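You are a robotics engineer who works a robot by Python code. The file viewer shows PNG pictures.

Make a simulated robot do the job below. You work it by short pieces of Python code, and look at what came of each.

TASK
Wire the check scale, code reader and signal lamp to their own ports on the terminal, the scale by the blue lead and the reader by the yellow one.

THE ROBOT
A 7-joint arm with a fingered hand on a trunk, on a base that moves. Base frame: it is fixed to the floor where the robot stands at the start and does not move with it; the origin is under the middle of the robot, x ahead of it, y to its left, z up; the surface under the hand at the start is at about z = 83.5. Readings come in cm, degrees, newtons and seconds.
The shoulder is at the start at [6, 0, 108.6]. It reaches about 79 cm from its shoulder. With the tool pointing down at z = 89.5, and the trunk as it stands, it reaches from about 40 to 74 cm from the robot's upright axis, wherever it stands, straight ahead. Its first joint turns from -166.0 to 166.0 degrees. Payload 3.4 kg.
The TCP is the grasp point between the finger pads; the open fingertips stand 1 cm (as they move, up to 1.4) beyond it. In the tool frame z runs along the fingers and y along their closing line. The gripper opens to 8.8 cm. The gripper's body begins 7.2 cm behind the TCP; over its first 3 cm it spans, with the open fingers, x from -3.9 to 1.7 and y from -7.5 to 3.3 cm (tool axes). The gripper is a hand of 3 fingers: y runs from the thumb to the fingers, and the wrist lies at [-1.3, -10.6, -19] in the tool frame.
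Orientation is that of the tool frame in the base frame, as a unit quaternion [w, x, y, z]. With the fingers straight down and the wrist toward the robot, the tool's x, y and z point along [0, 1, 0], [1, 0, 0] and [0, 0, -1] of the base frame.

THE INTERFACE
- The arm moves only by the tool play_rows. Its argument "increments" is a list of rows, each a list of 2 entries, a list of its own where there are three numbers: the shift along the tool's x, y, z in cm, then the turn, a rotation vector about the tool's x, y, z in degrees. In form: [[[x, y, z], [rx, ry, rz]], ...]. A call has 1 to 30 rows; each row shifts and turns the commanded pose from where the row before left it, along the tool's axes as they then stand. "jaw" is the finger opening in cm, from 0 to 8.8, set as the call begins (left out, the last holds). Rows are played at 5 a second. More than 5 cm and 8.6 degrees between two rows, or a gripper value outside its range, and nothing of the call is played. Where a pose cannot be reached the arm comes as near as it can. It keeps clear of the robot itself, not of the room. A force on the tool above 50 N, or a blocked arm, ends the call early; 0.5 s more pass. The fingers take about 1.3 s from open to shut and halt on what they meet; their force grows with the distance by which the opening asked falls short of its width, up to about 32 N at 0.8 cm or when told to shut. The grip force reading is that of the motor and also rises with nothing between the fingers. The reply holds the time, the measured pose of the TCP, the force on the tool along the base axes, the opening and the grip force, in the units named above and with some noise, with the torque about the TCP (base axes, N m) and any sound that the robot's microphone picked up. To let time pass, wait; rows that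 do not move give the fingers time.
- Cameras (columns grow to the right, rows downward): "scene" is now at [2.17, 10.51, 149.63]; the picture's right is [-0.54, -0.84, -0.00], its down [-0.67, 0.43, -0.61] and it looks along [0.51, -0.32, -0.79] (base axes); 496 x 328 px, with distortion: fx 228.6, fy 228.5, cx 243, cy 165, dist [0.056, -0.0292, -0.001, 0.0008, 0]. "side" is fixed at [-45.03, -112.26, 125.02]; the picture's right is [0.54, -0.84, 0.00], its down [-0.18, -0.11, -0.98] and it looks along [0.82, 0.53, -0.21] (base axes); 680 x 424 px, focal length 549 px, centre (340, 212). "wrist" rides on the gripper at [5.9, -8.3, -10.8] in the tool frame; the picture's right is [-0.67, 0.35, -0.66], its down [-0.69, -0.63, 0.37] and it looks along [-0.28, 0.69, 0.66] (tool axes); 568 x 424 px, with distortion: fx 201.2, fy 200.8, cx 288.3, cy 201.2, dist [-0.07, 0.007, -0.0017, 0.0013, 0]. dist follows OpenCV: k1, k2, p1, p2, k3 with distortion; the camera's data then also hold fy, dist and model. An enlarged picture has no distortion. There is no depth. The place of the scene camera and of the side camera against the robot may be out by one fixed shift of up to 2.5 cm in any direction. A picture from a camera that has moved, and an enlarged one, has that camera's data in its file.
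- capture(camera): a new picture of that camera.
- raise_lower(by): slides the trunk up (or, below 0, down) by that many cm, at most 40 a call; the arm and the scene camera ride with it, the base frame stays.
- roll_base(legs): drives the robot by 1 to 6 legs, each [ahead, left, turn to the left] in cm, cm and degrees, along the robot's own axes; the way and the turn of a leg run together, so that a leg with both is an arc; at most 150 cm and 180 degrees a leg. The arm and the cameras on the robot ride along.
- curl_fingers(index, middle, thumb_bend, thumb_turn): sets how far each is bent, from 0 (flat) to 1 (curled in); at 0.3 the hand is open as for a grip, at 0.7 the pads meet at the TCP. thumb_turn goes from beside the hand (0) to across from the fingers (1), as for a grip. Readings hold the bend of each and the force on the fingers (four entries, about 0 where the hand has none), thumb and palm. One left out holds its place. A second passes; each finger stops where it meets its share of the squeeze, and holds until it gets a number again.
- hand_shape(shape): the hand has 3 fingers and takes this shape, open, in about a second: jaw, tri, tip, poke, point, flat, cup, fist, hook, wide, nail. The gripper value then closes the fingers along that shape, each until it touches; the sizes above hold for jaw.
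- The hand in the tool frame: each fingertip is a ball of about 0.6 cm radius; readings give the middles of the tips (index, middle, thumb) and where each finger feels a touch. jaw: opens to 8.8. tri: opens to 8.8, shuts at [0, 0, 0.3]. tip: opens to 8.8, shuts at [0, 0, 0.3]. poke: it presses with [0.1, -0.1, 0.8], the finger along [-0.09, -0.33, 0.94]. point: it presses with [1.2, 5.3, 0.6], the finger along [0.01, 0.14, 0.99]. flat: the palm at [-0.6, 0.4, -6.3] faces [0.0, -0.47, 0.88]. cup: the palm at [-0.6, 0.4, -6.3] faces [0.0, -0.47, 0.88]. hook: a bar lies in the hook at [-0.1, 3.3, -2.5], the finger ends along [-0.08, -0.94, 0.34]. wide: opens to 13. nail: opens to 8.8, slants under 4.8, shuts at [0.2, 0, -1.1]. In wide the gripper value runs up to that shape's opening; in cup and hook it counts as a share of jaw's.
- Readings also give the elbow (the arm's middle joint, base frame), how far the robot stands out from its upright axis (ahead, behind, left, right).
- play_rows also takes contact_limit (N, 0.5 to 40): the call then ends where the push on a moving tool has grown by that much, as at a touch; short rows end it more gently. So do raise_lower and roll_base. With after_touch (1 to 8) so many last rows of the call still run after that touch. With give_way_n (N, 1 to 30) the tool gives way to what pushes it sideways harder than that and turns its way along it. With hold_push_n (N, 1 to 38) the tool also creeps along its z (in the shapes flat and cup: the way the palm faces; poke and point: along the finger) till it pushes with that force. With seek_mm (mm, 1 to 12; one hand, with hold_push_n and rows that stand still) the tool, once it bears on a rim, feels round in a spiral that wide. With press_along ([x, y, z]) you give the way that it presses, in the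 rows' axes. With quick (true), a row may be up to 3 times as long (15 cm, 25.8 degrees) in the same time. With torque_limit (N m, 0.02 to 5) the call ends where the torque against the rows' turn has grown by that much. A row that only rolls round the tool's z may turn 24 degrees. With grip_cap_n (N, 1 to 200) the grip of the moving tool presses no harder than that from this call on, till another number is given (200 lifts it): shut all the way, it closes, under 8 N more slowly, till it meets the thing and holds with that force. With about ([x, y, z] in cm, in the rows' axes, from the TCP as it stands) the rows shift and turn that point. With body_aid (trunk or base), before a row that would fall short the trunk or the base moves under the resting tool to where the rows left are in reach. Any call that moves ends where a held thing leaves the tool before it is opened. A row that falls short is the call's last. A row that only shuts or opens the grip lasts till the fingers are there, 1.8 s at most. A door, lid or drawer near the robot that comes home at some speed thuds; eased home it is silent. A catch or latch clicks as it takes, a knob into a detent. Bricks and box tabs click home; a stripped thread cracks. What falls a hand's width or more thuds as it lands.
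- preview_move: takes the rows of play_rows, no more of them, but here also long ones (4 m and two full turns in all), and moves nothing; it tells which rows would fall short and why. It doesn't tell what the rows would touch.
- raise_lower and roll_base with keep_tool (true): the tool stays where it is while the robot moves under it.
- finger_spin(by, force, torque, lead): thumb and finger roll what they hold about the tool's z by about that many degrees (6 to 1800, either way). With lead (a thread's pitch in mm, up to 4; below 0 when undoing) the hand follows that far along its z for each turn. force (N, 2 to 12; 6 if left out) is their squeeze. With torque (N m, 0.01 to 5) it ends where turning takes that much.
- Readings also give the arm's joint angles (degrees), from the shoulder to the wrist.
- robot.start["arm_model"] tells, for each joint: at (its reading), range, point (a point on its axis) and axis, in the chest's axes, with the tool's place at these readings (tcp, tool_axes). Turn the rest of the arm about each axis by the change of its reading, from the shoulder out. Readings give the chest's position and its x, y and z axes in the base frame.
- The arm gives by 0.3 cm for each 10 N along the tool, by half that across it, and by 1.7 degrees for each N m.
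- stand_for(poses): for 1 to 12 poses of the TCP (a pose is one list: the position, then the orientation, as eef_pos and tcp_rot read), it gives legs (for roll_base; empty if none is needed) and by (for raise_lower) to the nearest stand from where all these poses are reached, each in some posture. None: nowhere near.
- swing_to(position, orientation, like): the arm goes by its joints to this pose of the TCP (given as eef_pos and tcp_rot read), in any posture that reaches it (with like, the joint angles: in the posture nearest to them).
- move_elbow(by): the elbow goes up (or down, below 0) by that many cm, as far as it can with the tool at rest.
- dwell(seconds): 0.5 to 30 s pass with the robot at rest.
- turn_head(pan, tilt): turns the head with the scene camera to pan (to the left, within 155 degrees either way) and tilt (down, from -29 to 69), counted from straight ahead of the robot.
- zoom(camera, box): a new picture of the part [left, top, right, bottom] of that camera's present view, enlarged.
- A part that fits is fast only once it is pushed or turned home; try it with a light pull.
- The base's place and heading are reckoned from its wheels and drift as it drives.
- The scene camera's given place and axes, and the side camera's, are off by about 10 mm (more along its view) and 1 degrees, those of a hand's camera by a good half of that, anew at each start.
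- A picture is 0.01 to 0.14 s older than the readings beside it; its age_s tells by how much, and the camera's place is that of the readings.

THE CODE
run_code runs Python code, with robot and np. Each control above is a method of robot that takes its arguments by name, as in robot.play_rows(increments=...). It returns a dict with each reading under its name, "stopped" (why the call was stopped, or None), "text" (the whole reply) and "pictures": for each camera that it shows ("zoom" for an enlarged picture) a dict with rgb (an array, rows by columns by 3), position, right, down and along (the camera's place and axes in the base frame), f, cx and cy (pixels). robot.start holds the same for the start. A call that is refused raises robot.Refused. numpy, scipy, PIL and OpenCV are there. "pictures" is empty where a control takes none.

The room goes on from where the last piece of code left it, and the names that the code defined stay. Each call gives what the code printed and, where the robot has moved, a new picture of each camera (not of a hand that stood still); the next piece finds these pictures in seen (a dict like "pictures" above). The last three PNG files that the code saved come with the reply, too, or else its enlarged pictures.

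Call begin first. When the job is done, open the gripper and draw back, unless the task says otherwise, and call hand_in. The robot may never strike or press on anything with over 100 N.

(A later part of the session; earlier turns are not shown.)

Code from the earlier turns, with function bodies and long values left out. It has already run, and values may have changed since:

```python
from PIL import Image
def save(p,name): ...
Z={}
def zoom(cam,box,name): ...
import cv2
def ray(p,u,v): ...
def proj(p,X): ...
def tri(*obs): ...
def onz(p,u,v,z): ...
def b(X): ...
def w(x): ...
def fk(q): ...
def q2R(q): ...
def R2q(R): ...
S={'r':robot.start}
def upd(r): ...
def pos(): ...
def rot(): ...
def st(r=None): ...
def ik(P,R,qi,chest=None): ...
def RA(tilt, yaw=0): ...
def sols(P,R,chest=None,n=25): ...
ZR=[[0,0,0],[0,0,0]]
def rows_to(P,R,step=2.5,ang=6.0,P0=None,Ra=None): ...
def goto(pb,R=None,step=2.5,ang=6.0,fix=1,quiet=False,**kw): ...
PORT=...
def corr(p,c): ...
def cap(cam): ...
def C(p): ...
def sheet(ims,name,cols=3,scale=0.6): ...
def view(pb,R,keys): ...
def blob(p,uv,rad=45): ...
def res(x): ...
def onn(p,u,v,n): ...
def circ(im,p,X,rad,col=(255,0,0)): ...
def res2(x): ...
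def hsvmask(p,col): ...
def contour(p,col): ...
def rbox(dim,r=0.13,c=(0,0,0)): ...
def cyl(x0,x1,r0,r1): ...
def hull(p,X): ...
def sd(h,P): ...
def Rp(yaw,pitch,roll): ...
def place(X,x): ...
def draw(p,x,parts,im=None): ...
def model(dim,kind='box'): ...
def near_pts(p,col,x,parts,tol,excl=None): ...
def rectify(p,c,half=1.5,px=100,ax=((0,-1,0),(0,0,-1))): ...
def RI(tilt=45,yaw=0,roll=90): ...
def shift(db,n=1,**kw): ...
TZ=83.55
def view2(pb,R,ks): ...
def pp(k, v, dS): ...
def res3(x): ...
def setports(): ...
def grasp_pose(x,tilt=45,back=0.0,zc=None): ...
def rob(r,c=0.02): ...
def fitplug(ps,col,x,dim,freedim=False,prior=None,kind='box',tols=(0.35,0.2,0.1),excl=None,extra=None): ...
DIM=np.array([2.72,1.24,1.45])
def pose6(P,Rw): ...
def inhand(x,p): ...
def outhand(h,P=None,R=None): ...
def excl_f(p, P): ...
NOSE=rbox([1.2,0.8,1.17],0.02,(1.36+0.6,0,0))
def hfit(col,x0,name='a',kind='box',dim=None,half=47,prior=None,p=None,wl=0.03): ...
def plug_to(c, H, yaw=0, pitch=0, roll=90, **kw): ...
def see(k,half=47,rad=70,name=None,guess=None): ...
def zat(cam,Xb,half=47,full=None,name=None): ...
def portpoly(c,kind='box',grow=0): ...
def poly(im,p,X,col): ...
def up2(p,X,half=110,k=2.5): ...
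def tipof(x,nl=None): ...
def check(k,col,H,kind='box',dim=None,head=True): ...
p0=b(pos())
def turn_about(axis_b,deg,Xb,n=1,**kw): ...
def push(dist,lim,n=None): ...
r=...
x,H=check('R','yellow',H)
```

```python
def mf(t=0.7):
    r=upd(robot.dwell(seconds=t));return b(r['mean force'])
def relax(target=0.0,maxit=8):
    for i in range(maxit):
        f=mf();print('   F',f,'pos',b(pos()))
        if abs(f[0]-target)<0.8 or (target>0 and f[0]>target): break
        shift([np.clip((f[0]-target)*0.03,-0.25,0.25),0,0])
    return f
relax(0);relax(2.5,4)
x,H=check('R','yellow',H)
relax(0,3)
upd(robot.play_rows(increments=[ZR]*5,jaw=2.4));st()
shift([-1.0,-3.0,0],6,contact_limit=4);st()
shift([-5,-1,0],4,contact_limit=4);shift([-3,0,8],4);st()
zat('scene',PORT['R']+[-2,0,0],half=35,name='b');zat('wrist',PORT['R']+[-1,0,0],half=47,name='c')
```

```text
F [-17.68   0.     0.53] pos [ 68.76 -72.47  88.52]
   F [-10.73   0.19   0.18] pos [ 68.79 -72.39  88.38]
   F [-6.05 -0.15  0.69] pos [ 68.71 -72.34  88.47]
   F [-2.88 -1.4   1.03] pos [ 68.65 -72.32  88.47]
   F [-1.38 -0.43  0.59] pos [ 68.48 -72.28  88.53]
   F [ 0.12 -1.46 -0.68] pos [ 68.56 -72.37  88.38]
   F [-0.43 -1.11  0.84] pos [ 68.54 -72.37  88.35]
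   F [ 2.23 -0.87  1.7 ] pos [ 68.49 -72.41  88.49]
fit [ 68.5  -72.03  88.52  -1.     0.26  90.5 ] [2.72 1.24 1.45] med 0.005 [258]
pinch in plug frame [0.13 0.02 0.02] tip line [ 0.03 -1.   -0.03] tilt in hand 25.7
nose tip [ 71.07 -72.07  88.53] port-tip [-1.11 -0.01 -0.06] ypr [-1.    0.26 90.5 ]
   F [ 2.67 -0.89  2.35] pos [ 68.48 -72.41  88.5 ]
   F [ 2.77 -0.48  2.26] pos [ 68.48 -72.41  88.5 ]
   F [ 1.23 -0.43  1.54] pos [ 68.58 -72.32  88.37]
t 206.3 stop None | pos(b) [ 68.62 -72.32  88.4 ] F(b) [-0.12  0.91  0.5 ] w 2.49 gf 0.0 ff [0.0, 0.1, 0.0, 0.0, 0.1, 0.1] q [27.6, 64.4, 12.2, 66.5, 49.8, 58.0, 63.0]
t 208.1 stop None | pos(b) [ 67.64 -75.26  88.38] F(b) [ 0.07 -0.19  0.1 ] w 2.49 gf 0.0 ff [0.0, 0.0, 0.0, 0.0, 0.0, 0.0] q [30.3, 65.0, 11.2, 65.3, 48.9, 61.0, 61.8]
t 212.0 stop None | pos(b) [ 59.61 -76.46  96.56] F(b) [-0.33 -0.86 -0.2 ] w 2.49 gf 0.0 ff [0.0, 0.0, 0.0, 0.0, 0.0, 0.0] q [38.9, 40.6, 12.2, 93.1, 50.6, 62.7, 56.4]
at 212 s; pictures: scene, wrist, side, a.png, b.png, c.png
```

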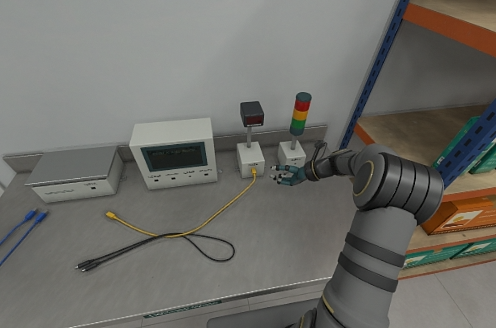

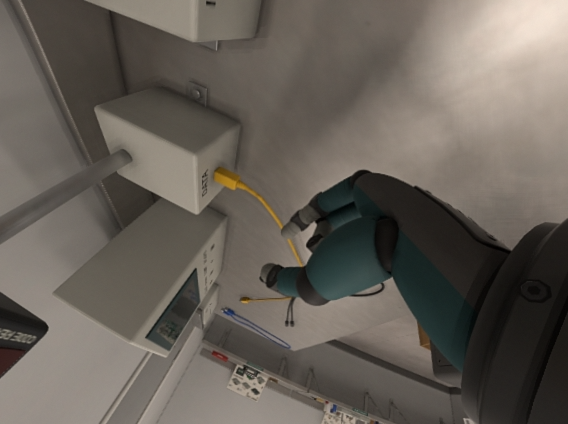

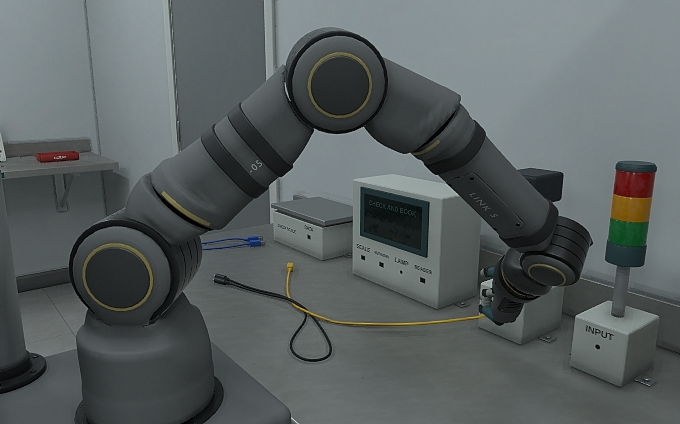

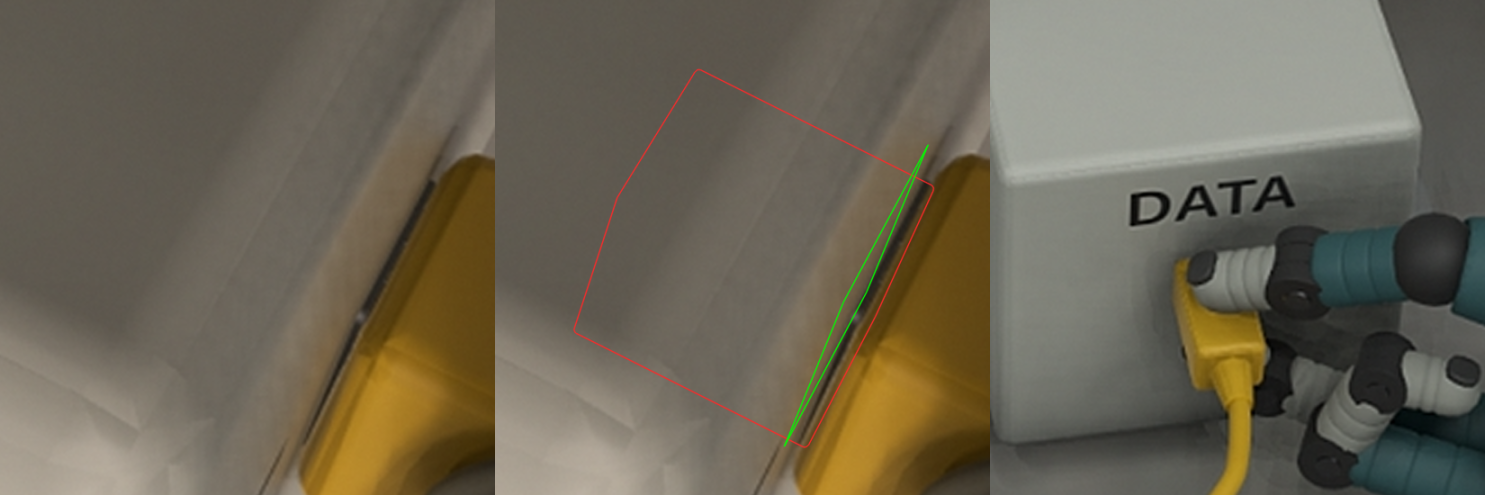

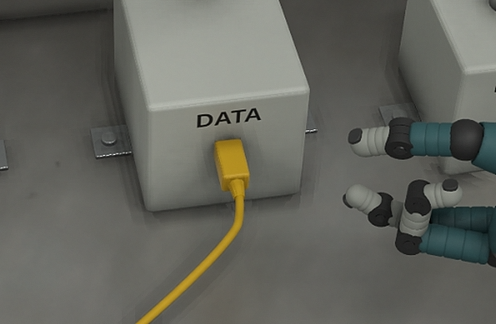

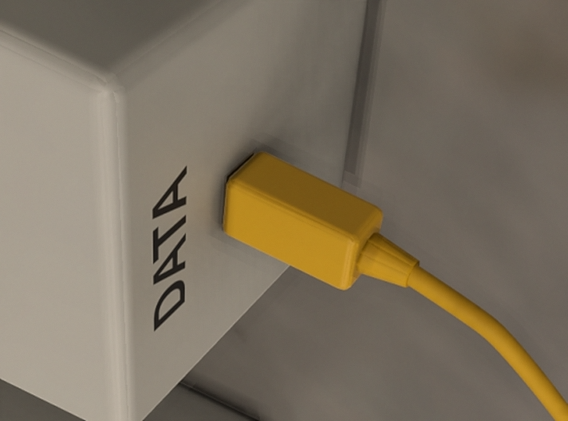

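```python
goto([52,-72,100],RI(45,0,45))
r=upd(robot.roll_base(legs=[[-3,28,0]]));st();print(b(r['chest position']))
goto([48,-32,97],RA(45,40))
robot.turn_head(pan=15,tilt=58)
sc=cap('scene')
zat('scene',[46,-28,84],half=90,name='a',full=sc)
zat('side',[44,-22,84],half=70,name='b')
```

```text
t 215.8 stop None | pos(b) [ 52.06 -72.17 100.01] F(b) [ 0.7  -0.17  0.5 ] w 2.49 gf 0.1 ff [0.1, 0.0, 0.1, 0.1, 0.0, 0.0] q [27.2, -5.2, 20.7, 137.6, 17.7, 13.5, 98.2]
t 218.0 stop None | pos(b) [ 49.37 -43.38  99.95] F(b) [-0.9  -0.75  0.3 ] w 2.49 gf 0.0 ff [0.0, 0.0, 0.0, 0.1, 0.0, 0.0] q [27.2, -5.2, 20.7, 137.6, 17.6, 13.5, 98.2]
[  2.92 -41.44 108.51]
t 221.1 stop None | pos(b) [ 48.36 -32.19  97.09] F(b) [-1.14 -0.09  0.8 ] w 2.49 gf 0.0 ff [0.0, 0.0, 0.0, 0.0, 0.0, 0.0] q [72.2, -36.9, 91.4, 146.7, -13.0, -15.3, 117.0]
at 222 s; pictures: scene, wrist, side, a.png, b.png
```

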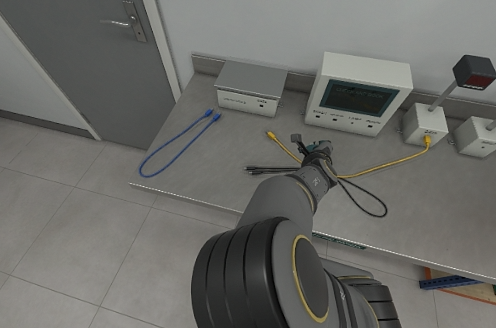

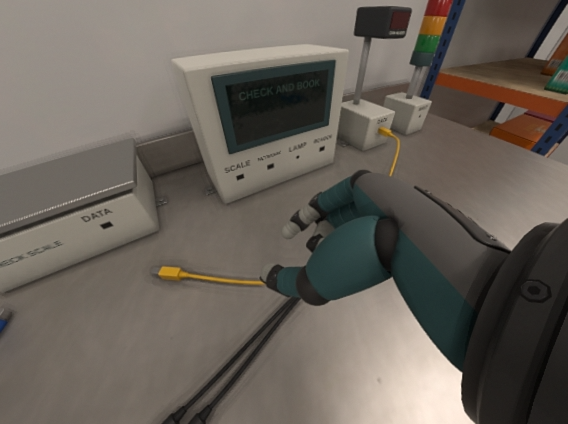

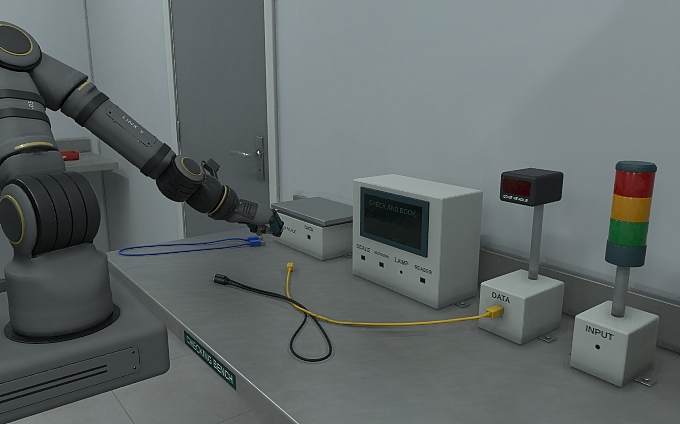

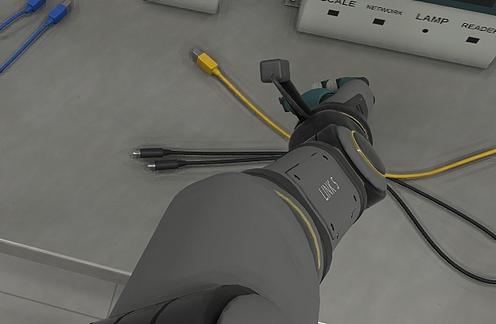

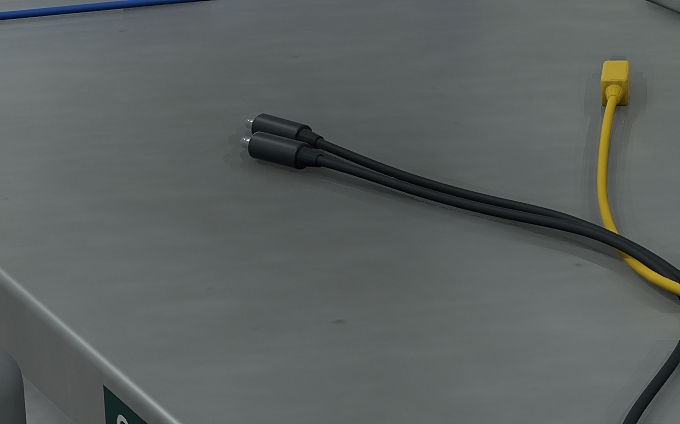

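```python
pa=Z['a']
for uv in [(150,153),(166,165)]: print(b(onz(pa,*uv,TZ+0.6)))
r=upd(robot.roll_base(legs=[[-7,3,0]],keep_tool=True));st();print(b(r['chest position']))
Pk=[43,-21,93]
for q,pts in sols(w(Pk),RA(45,105),n=12): print('  ',q.round(0),'elbow',b(pts[3]).round(0),'wrist',b(pts[5]).round(0))
print(robot.preview_move(increments=rows_to(w(Pk),RA(45,105)))['text'])
```

```text
[ 44.34 -16.06  84.15]
[ 43.18 -18.3   84.15]
t 224.4 stop None | pos(b) [ 48.19 -32.34  97.08] F(b) [ 0.37  0.45 -0.7 ] w 2.49 gf 0.1 ff [0.0, 0.1, 0.0, 0.0, 0.0, 0.0] q [100.8, -34.5, 107.0, 133.3, -23.0, -18.1, 118.1]
[ -4.33 -38.54 108.53]
   [123. -51. 118. 120. -62. -77. 111.] elbow [ 16. -23. 124.] wrist [ 36. -38. 106.]
   [ 61.  70.  75. 120. -60.  13.  38.] elbow [ 16. -59. 117.] wrist [ 36. -38. 106.]
   [ 57.  59.  68. 120.  -1.   7. -14.] elbow [ 17. -56. 121.] wrist [ 36. -38. 106.]
   [-13.  28. -11. 120. -80. -48. 100.] elbow [ 17. -36. 130.] wrist [ 36. -38. 106.]
   [  64.   88.   84.  120.   94.  -28. -128.] elbow [ 16. -61. 109.] wrist [ 36. -38. 106.]
   [ -3.  28.  -0. 120.  97.  44. -81.] elbow [ 17. -38. 130.] wrist [ 36. -38. 106.]
every row is in reach
fingertips at the last pose, as now bent (base frame): [[35.3, -34.2, 92.8], [32.8, -37.6, 95.4], [31.6, -33.9, 92.8]]
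at 224 s; pictures: scene, wrist, side
```

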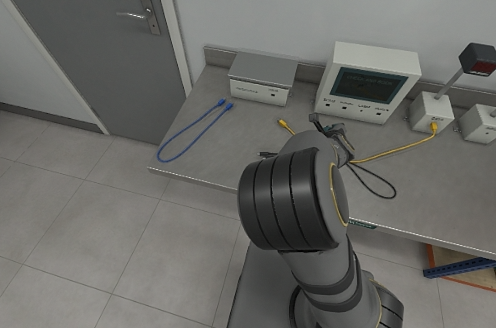

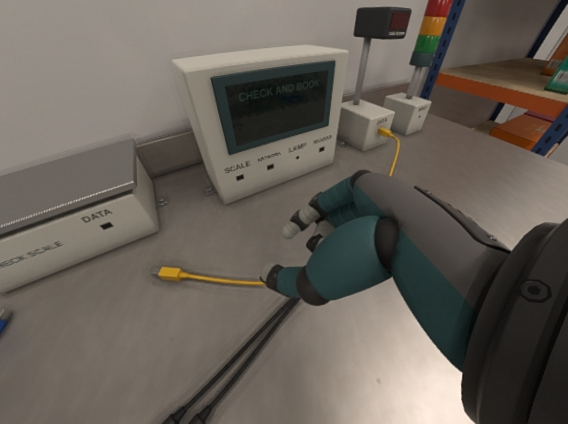

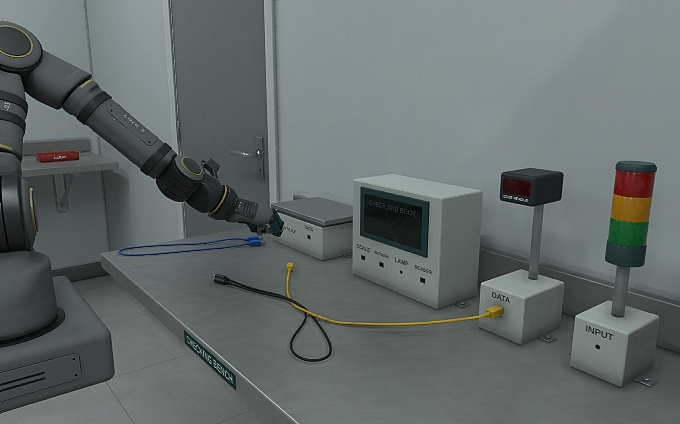

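```python
goto([44,-30,104],RA(45,60))
P=w([43,-22,102]);R=RA(45,100)
q,e,pts=ik(P,R,np.array([40,40,45,120,-60,-10,60.]));print(q,e)
r=upd(robot.swing_to(position=P.tolist(),orientation=R2q(R),like=q.tolist()));st()
goto([44,-23,91],RA(45,100));upd(robot.dwell(seconds=0.5))
zat('wrist',[44,-17,84.2],half=55,name='k1')
goto([47,-20,91],RA(35,135));upd(robot.dwell(seconds=0.5))
zat('wrist',[44,-17,84.2],half=55,name='k2')
```

```text
t 226.4 stop None | pos(b) [ 44.18 -30.02 103.95] F(b) [-0.08 -0.67 -0.3 ] w 2.49 gf 0.1 ff [0.0, 0.0, 0.1, 0.0, 0.0, 0.0] q [57.2, -12.2, 58.3, 138.5, -61.9, -18.9, 121.0]
[  34.68   13.13   38.7   123.16 -101.26  -34.16  121.42] 0.00019881677794103344
t 227.8 stop None | pos(b) [ 43.07 -22.04 101.99] F(b) [-0.4  -0.36  0.  ] w 2.49 gf 0.1 ff [0.0, 0.0, 0.0, 0.0, 0.1, 0.1] q [33.2, 13.8, 37.2, 122.5, -101.6, -34.2, 121.4]
t 231.0 stop None | pos(b) [ 43.89 -22.87  90.98] F(b) [-0.95 -0.02  0.1 ] w 2.49 gf 0.0 ff [0.0, 0.1, 0.0, 0.0, 0.0, 0.0] q [31.8, 36.4, 34.3, 120.8, -85.0, -27.9, 88.9]
t 234.2 stop None | pos(b) [ 47.03 -19.81  91.05] F(b) [0.12 0.26 0.3 ] w 2.49 gf 0.1 ff [0.0, 0.0, 0.0, 0.0, 0.0, 0.0] q [10.1, 47.4, 19.3, 87.0, -132.1, -49.4, 115.7]
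at 235 s; pictures: scene, wrist, side, k1.png, k2.png
```

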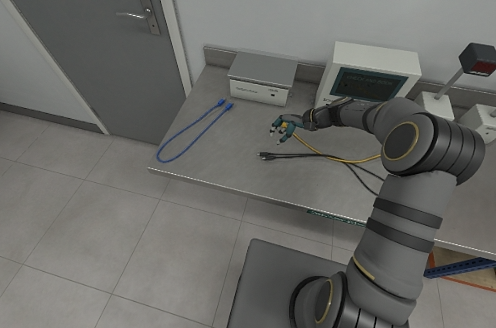

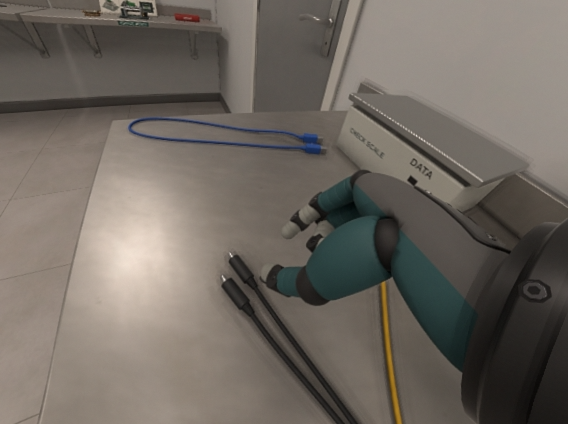

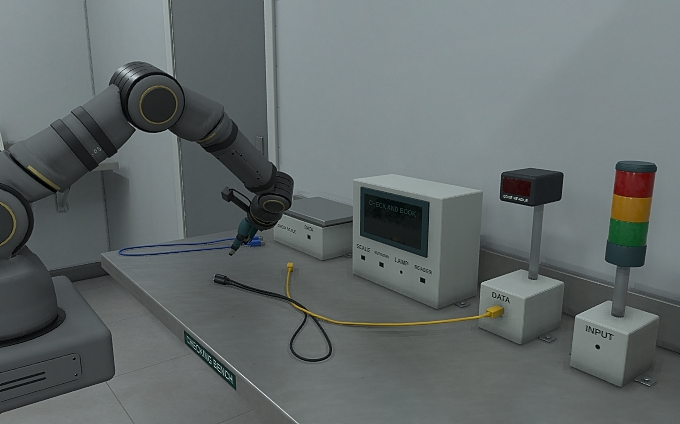

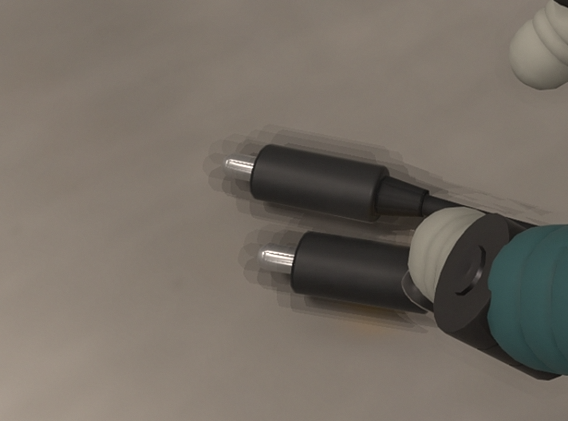

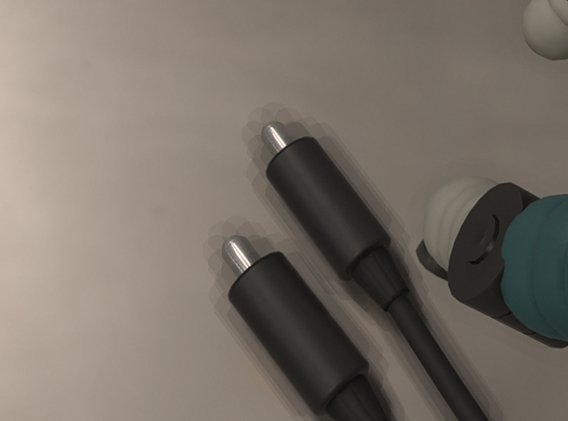

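```python
from scipy import ndimage as ndi
_hm=hsvmask
def hsvmask(p,col):
    if col!='black': return _hm(p,col)
    im=cv2.GaussianBlur(p['rgb'].astype(np.float32),(0,0),0.7);g=im.mean(2);bg=np.percentile(g,65)
    m=(g<0.55*bg)&(im[...,1]-im[...,0]<6)
    m=cv2.morphologyEx(m.astype(np.uint8),cv2.MORPH_CLOSE,np.ones((5,5),np.uint8))
    return ndi.binary_fill_holes(m).astype(np.uint8)
a1,a2=C(Z['k1']),C(Z['k2'])
t2=b(tri((a1,225,162),(a2,269,121))[0]);t1=b(tri((a1,259,255),(a2,228,237))[0]);e2=b(tri((a1,428,203),(a2,398,302))[0]);print(t2,t1,e2)
KD=np.array([2.6,1.2,1.2])
prk=[0.01,0.01,3,0.001,0.1,0.1]
dd=(t2-e2)/np.linalg.norm(t2-e2);yw=np.degrees(np.arctan2(dd[1],dd[0]));print(yw)
xk2,dk=fitplug([Z['k1'],Z['k2']],'black',[*(t2-2.25*dd)[:2],TZ+0.6,yw,0,0],KD,True,kind='cyl',prior=prk)
xk1,dk1=fitplug([Z['k2']],'black',[*(t1-2.25*dd)[:2],TZ+0.6,yw,0,0],dk,False,kind='cyl',prior=prk)
KN=cyl(dk[0]/2,dk[0]/2+0.95,0.275,0.275)
sheet([draw(Z[k],xk2,model(dk,'cyl')+[KN],draw(Z[k],xk1,model(dk,'cyl')+[KN])) for k in('k1','k2')],'a.png',2,1)
print('k1 in k2 frame',Rp(xk2[3],0,0).T@w(xk1[:3]-xk2[:3]))
```

```text
[ 43.96 -15.15  84.47] [ 42.69 -17.34  84.48] [ 45.3  -19.72  84.68]
106.24470887740151
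fit [ 44.71 -17.45  84.16 105.76   0.05   0.  ] [3.1  1.33 1.2 ] med 0.02 [221, 215]
fit [ 43.59 -19.61  84.15 108.24  -0.01   0.03] [3.1  1.33 1.2 ] med 0.019 [219]
k1 in k2 frame [-1.77  1.67 -0.01]
at 235 s; pictures: a.png
```

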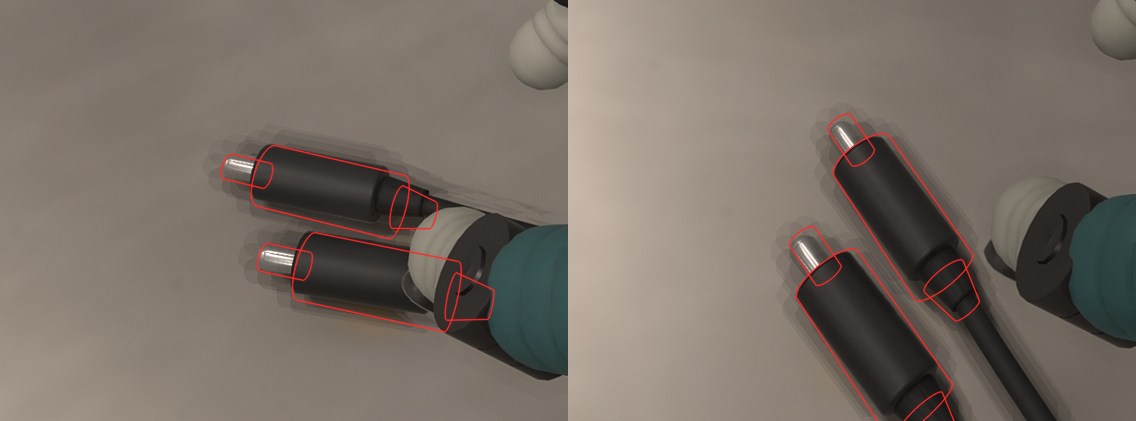

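```python
prk2=[0.01,0.01,0.01,0.001,0.001,0.1]
xk2,dk=fitplug([Z['k1'],Z['k2']],'black',[*(t2-2.2*dd),yw,-2,0],[2.6,1.2,1.2],True,kind='cyl',prior=prk2,tols=(0.25,0.15,0.08))
xk1,dk1=fitplug([Z['k1'],Z['k2']],'black',[*(t1-2.2*dd),yw,-2,0],dk,False,kind='cyl',prior=prk2,tols=(0.25,0.15,0.08))
KN=cyl(dk[0]/2,dk[0]/2+0.95,0.275,0.275)
ims=[draw(Z[k],xk2,model(dk,'cyl')+[KN],draw(Z[k],xk1,model(dk,'cyl')+[KN])) for k in('k1','k2')]
for im,k in zip(ims,('k1','k2')):
    for u,v in contour(Z[k],'black').astype(int): im[v,u]=(0,255,0)
sheet(ims,'a.png',2,1)
print('k1 in k2 frame',Rp(xk2[3],0,0).T@w(xk1[:3]-xk2[:3]))
```

```text
fit [ 44.66 -17.4   84.26 102.77  -7.35  -0.02] [2.92 1.37 1.2 ] med 0.012 [192, 175]
fit [ 43.44 -19.63  84.57 112.27   3.74   0.02] [2.92 1.37 1.2 ] med 0.007 [185, 108]
k1 in k2 frame [-1.9   1.68  0.31]
at 235 s; pictures: a.png
```

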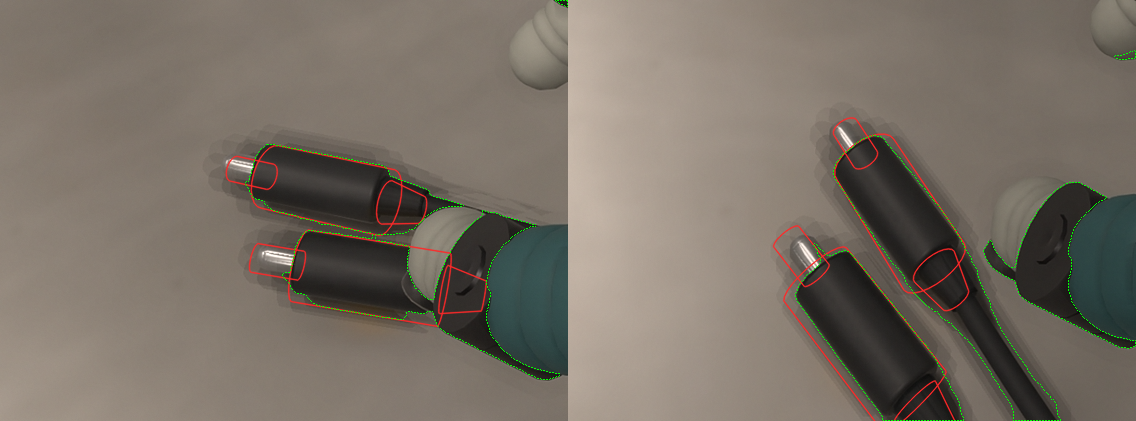

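```python
im=Z['k2']['rgb']
for uv in [(330,210),(300,210),(292,215),(280,215),(150,200),(400,270),(320,160)]: print(uv,im[uv[1]-1:uv[1]+2,uv[0]-1:uv[0]+2].reshape(-1,3).mean(0))
def hsvmask(p,col):
    if col!='black': return _hm(p,col)
    im=cv2.GaussianBlur(p['rgb'].astype(np.float32),(0,0),0.8);g=im.mean(2);bg=np.percentile(g,65)
    ch=(im[...,0]-im[...,2])
    m=(g<0.72*bg)&(ch<0.12*g+3)&(im[...,1]-im[...,0]<5)|(g<0.3*bg)
    m=cv2.morphologyEx(m.astype(np.uint8),cv2.MORPH_OPEN,np.ones((3,3),np.uint8))
    m=cv2.morphologyEx(m,cv2.MORPH_CLOSE,np.ones((3,3),np.uint8))
    return ndi.binary_fill_holes(m).astype(np.uint8)
xk2,dk=fitplug([Z['k1'],Z['k2']],'black',[*(t2-2.2*dd),yw,-2,0],[2.6,1.2,1.2],True,kind='cyl',prior=prk2,tols=(0.25,0.15,0.08))
xk1,dk1=fitplug([Z['k1'],Z['k2']],'black',[*(t1-2.2*dd),yw,-2,0],dk,False,kind='cyl',prior=prk2,tols=(0.25,0.15,0.08))
KN=cyl(dk[0]/2,dk[0]/2+0.95,0.275,0.275)
ims=[draw(Z[k],xk2,model(dk,'cyl')+[KN],draw(Z[k],xk1,model(dk,'cyl')+[KN])) for k in('k1','k2')]
for im,k in zip(ims,('k1','k2')):
    for u,v in contour(Z[k],'black').astype(int): im[v,u]=(0,255,0)
sheet(ims,'a.png',2,1.2)
print('k1 in k2 frame',Rp(xk2[3],0,0).T@w(xk1[:3]-xk2[:3]))
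```

```text
(330, 210) [62.33 58.22 55.89]
(300, 210) [35.78 33.78 31.78]
(292, 215) [76.   69.56 63.67]
(280, 215) [103.44  94.11  85.67]
(150, 200) [155.44 144.11 132.22]
(400, 270) [39.67 36.67 32.78]
(320, 160) [36.22 34.78 32.78]
fit [ 44.56 -17.41  84.68 107.39  -0.51   0.  ] [2.71 1.17 1.2 ] med 0.01 [192, 184]
fit [ 43.47 -19.52  84.69 110.06  -2.68  -0.04] [2.71 1.17 1.2 ] med 0.011 [187, 214]
k1 in k2 frame [-1.69  1.67  0.01]
at 235 s; pictures: a.png
```

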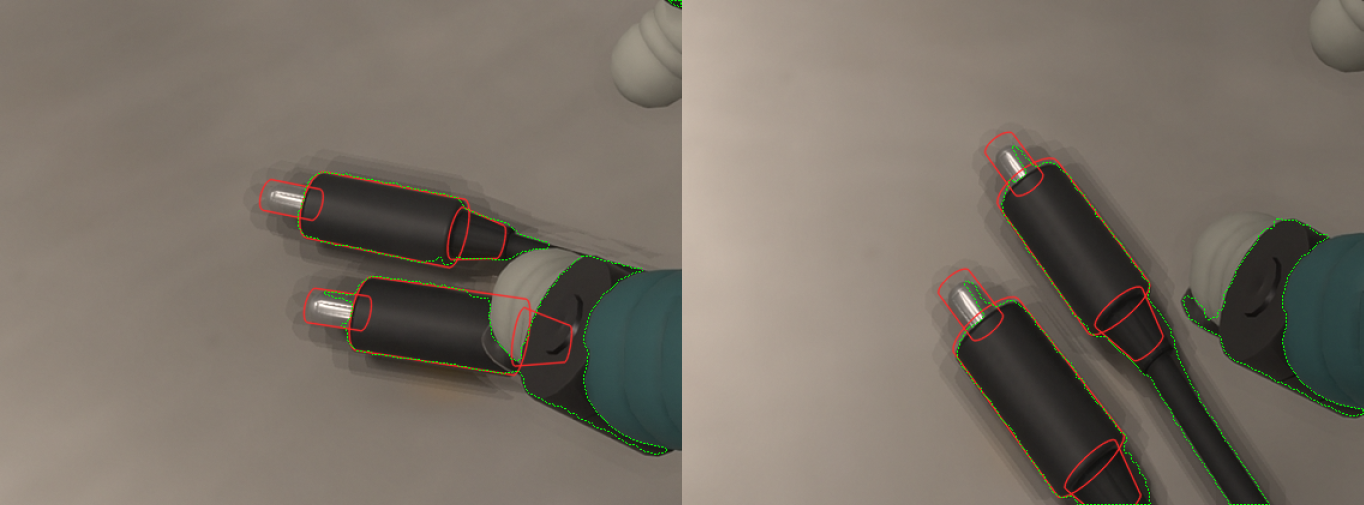

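```python
KD=np.array([2.7,1.2,1.2]);KN=cyl(1.35,1.35+0.85,0.275,0.275)
xk2f,_=fitplug([Z['k1']],'black',[44.75,-17.3,TZ+0.6,107,0,0],KD,False,kind='cyl',prior=prk,tols=(0.3,0.15,0.08))
xk2g,_=fitplug([Z['k2']],'black',[44.6,-17.3,TZ+0.6,107,0,0],KD,False,kind='cyl',prior=prk,tols=(0.3,0.15,0.08))
xk2=(xk2f+xk2g)/2
d=b(Rp(xk2[3],0,0)[:,0]);lf=b(Rp(xk2[3],0,0)[:,1])
g=xk2[:3]+1.65*d-0.35*lf;g[2]=TZ+1.15
R=RA(12,xk2[3])
goto(g+[0,0,4],R)
goto(g,R,step=0.4,contact_limit=2.5)
zat('wrist',g,half=60,name='a')
shift(-1.1*lf,4,contact_limit=3);shift(-1.2*lf-0.8*d,4,contact_limit=3);shift(-2.2*lf-0.3*d,6,contact_limit=3);st()
zat('wrist',b(pos()),half=60,name='b')
shift(0.5*lf,2);shift([0,0,5],4)
zat('wrist',xk2[:3],half=90,name='c')
```

```text
fit [ 44.75 -17.06  84.15 107.56  -0.02   0.01] [2.7 1.2 1.2] med 0.011 [192]
fit [ 44.63 -17.22  84.15 107.64  -0.03   0.  ] [2.7 1.2 1.2] med 0.011 [200]
t 237.2 stop None | pos(b) [ 44.44 -15.4   88.6 ] F(b) [ 0.24 -0.66 -1.1 ] w 2.44 gf 0.1 ff [0.0, 0.0, 0.1, 0.0, 0.1, 0.0] q [-5.5, 31.1, 21.4, 113.7, -114.6, 2.8, 119.8]
t 240.5 stop None | pos(b) [ 44.44 -15.61  84.76] F(b) [-0.34 -0.23 -0.2 ] w 2.44 gf 0.0 ff [0.0, 0.0, 0.0, 0.1, 0.0, 0.0] q [6.3, 41.7, 34.2, 112.9, -129.5, 11.6, 126.0]
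t 244.9 stop None | pos(b) [ 49.12 -15.24  84.53] F(b) [ 0.39 -0.5   0.1 ] w 2.44 gf 0.0 ff [0.0, 0.1, 0.0, 0.0, 0.0, 0.0] q [-6.6, 43.8, 18.4, 100.9, -119.2, 1.4, 120.6]
at 248 s; pictures: scene, wrist, side, a.png, b.png, c.png
```

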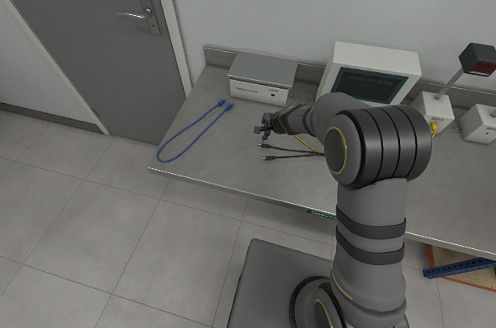

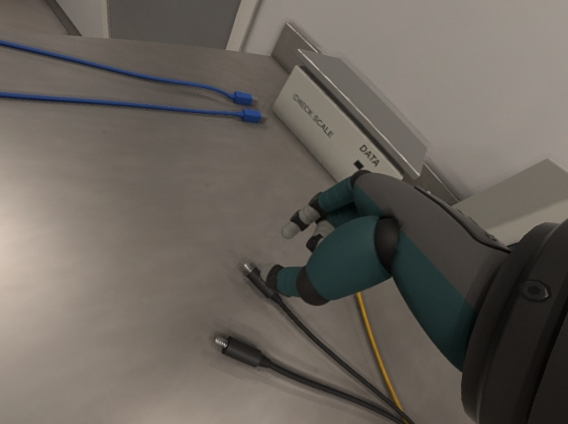

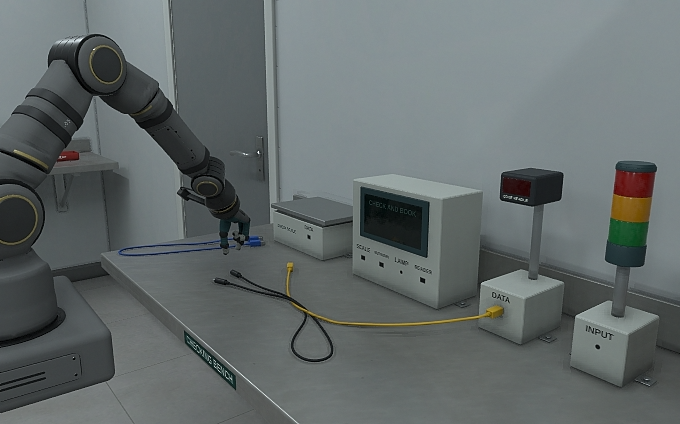

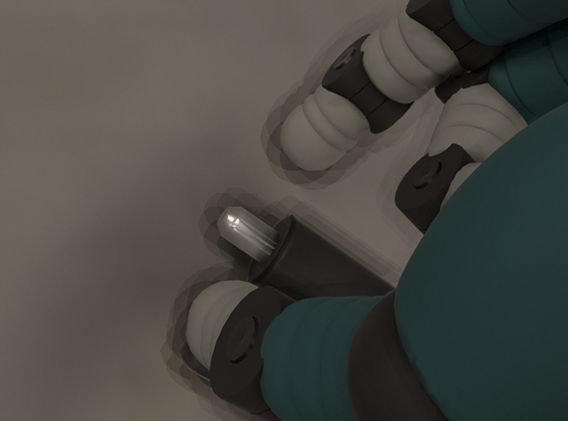

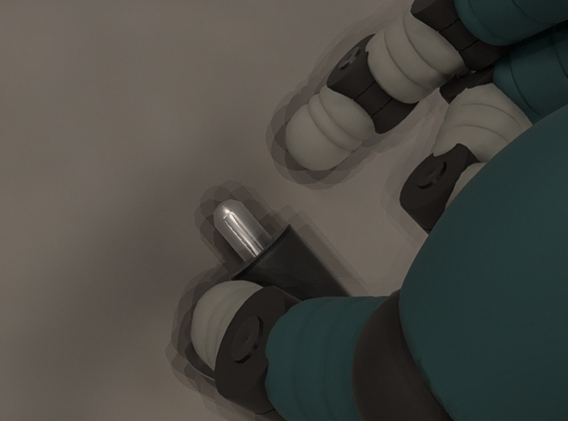

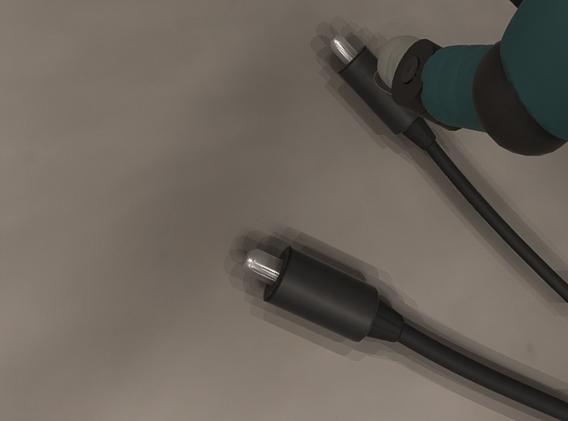

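```python
pc_=Z['c'];X1=b(onz(C(pc_),335,36,TZ+0.6));X2=b(onz(C(pc_),428,143,TZ+0.6));print(X1,X2)
yw=np.degrees(np.arctan2(*(X1-X2)[[1,0]]));print(yw)
c=X1+(X2-X1)/np.linalg.norm(X2-X1)*2.2
def pregrasp(x,col,dim,kind,tilt,NS,name='a',off=(4.0,4.0)):
    g,R=grasp_pose(x,tilt);d=b(Rp(x[3],0,0)[:,0])
    goto(g-off[0]*d+[0,0,off[1]+3],R,fix=0);goto(g-off[0]*d+[0,0,off[1]],R,fix=0);upd(robot.dwell(seconds=0.5))
    xs=[];f=cap('wrist')
    for i in range(3):
        p=zat('wrist',x[:3],half=50,full=f)
        x,_=fitplug([p],col,[*x[:2],TZ+dim[2]/2,x[3],0,0],dim,False,kind=kind,prior=[0.01,0.01,3,0.001,0.1,0.1],tols=(0.5,0.3,0.15,0.08));xs.append(x)
    Image.fromarray(draw(p,x,model(dim,kind)+[NS])).save(name+'.png')
    return np.mean(xs,0)
xk2=pregrasp(np.r_[c,yw,0,0],'black',KD,'cyl',52,KN)
```

```text
[ 48.32 -14.55  84.15] [ 48.46 -19.17  84.15]
91.73960487780514
t 249.9 stop None | pos(b) [ 48.46 -21.16  91.43] F(b) [ 0.56 -0.97  0.1 ] w 2.44 gf 0.1 ff [0.1, 0.0, 0.0, 0.0, 0.0, 0.0] q [56.3, 75.2, 70.7, 114.3, -121.1, 8.0, 104.7]
t 250.8 stop None | pos(b) [ 48.58 -21.05  88.76] F(b) [-0.34 -0.23  0.5 ] w 2.44 gf 0.0 ff [0.1, 0.0, 0.0, 0.0, 0.0, 0.0] q [56.0, 82.5, 69.6, 112.3, -125.4, 9.9, 102.4]
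fit [ 48.35 -16.77  84.15  93.4   -0.01   0.06] [2.7 1.2 1.2] med 0.009 [250]
fit [ 48.35 -16.77  84.15  93.45   0.     0.06] [2.7 1.2 1.2] med 0.008 [247]
fit [ 48.35 -16.77  84.15  93.46   0.01   0.04] [2.7 1.2 1.2] med 0.009 [250]
at 251 s; pictures: scene, wrist, side, a.png
```

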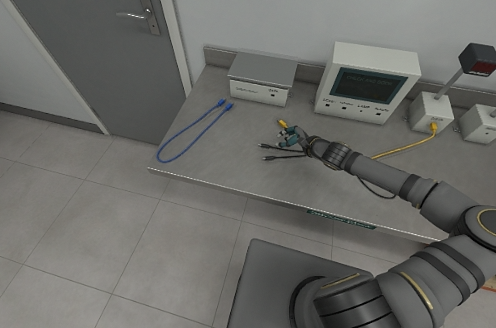

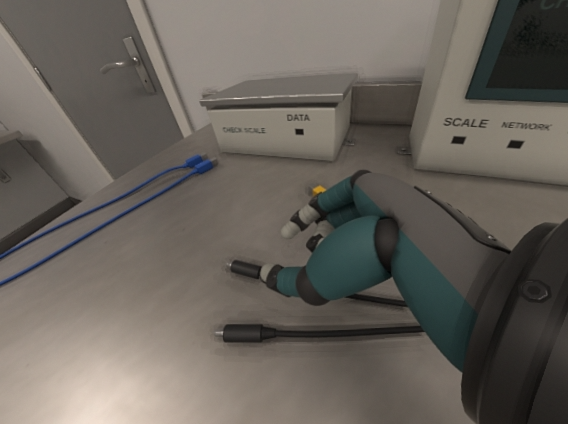

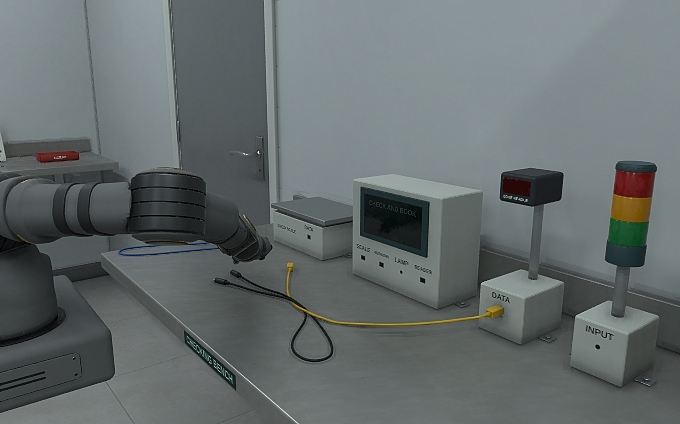

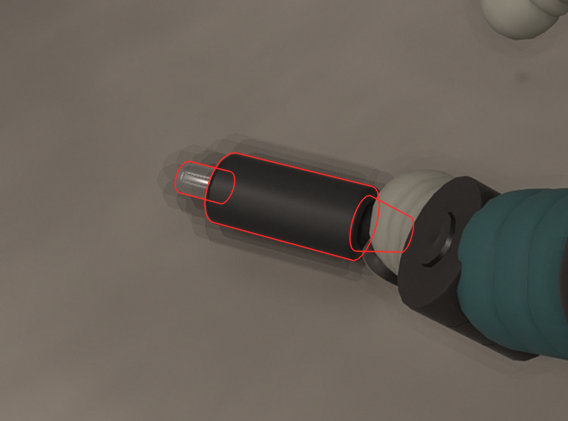

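```python
upd(robot.move_elbow(by=8));st();print(b(S['r']['elbow']))
def grab(x,tilt,zc=None,back=0.0,touch=False):
    g,R=grasp_pose(x,tilt,back,zc)
    goto(g+[0,0,1.6],R,step=1.5)
    r=goto(g,R,step=0.3,contact_limit=2.5)
    if touch and not r['stopped']:
        r=shift([0,0,-0.3],5,contact_limit=1.5);st()
    print(r.get('touch'))
    r=upd(robot.play_rows(increments=[ZR]*8,jaw=0,grip_cap_n=25));st();print(r['fingertips'],r.get('touch'))
    r=shift([0,0,3],5);st();print(r['fingertips'],r.get('touch'))
    upd(robot.dwell(seconds=0.5))
grab(xk2,52,touch=True)
def hfit(col,x0,name='a',kind='box',dim=None,half=47,prior=None,p=None,wl=0.03):
    dim=(DIM if kind=='box' else KD) if dim is None else dim
    if p is None:
        p=zat('wrist',b(pos()+rot()@[0.8,0,0.8]),half=half);p['tips']=S['r']['fingertips']
    ft=np.array(p['tips']);mid=p['tcp']+p['R']@((ft[0]+ft[2])/2)
    tl=p['R']@(ft[0]-ft[2]);tl/=np.linalg.norm(tl)
    def ex(v):
        Rv=Rp(*v[3:6]);return np.r_[1.0*(Rv[:,1]@(w(v[:3])-mid)),wl*57*(Rv[:,0]@tl),(wl if kind=='box' else 0.3)*57*(Rv[:,2]@tl)]
    x,_=fitplug([p],col,x0,dim,False,kind=kind,excl=excl_k if kind=='cyl' else excl_f,extra=ex,tols=(0.5,0.3,0.15,0.08),prior=prior)
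    h=inhand(x,p)
    print('pinch in plug frame',Rp(*x[3:6]).T@(mid-w(x[:3])),'tip line',Rp(*x[3:6]).T@tl,'tilt in hand',np.degrees(np.arctan2(h[1][2,0],h[1][0,0])).round(1))
    im=draw(p,x,model(dim,kind)+[NOSE if kind=='box' else KN])
    if kind=='cyl':
        for u,v in near_pts(p,col,x,model(dim,kind),0.08,excl_k)[0].astype(int): im[v,u]=(0,255,0)
    Image.fromarray(im).save(name+'.png')
    return x,h,p
excl_k=excl_f
x,H,p=hfit('black',np.r_[b(pos()+rot()@[0.2,-0.1,0.3]),xk2[3],0,0],kind='cyl')
save(p,'b.png')
```

```text
t 252.4 stop None | pos(b) [ 48.58 -21.04  88.77] F(b) [ 0.33  0.55 -0.4 ] w 2.44 gf 0.1 ff [0.0, 0.0, 0.0, 0.1, 0.1, 0.0] q [53.5, 76.2, 65.8, 112.4, -150.9, 6.0, 133.2]
[ 19.51 -57.68 113.58]
t 254.6 stop None | pos(b) [ 48.6  -17.03  86.09] F(b) [-0.2   0.25 -0.6 ] w 2.44 gf 0.0 ff [0.0, 0.0, 0.0, 0.0, 0.1, 0.0] q [47.5, 83.8, 65.8, 108.6, -152.4, 9.5, 129.5]
t 256.9 stop None | pos(b) [ 48.3  -17.07  84.45] F(b) [-0.9   0.74  0.  ] w 2.44 gf 0.0 ff [0.0, 0.0, 0.0, 0.0, 0.0, 0.1] q [48.8, 89.0, 67.4, 108.2, -144.5, 12.3, 117.5]
t 258.1 stop stopped in row 4: the force on the tool changed by as much as was asked; the commanded pose now lies on the row's line, as far along as the tool got | pos(b) [ 48.18 -17.01  84.37] F(b) [1.11 1.04 3.4 ] w 2.44 gf 0.1 ff [1.4, 0.0, 0.0, 0.1, 1.1, 0.0] q [49.0, 89.5, 67.5, 108.4, -144.7, 12.6, 117.3]
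[[-0.41, 1.91, 0.93], None, [-0.4, -2.05, 0.98]]
t 260.4 stop None | pos(b) [ 48.28 -17.11  84.6 ] F(b) [0.94 0.34 5.6 ] w 0.76 gf 21.8 ff [14.7, 0.1, 0.1, 0.0, 12.4, 0.0] q [49.1, 89.5, 67.6, 108.5, -144.8, 12.6, 117.3]
[[0.36, 0.71, 0.29], [-0.73, -0.34, -4.94], [-0.07, -0.92, 0.18]] [[0.19, 0.53, 0.43], None, [-0.01, -0.54, 0.26]]
t 261.6 stop stopped in row 4: the held thing left the tool; the commanded pose is now the measured one | pos(b) [ 48.26 -16.96  85.51] F(b) [-0.52 -0.61  0.9 ] w 0.02 gf 15.9 ff [0.1, 0.0, 0.0, 0.1, 2.5, 0.1] q [49.2, 87.9, 68.2, 109.2, -142.9, 12.8, 116.9]
[[0.06, 0.61, 0.33], [-0.79, -0.31, -3.99], [0.34, -0.53, 0.29]] [None, None, [-0.1, -0.29, 0.76]]
fit [ 47.94 -17.08  85.31 123.39 -24.5   81.17] [2.7 1.2 1.2] med 0.017 [118]
pinch in plug frame [-0.1  -0.    0.69] tip line [ 0. -1. -0.] tilt in hand 79.7
at 262 s; pictures: scene, wrist, side, a.png, b.png
```

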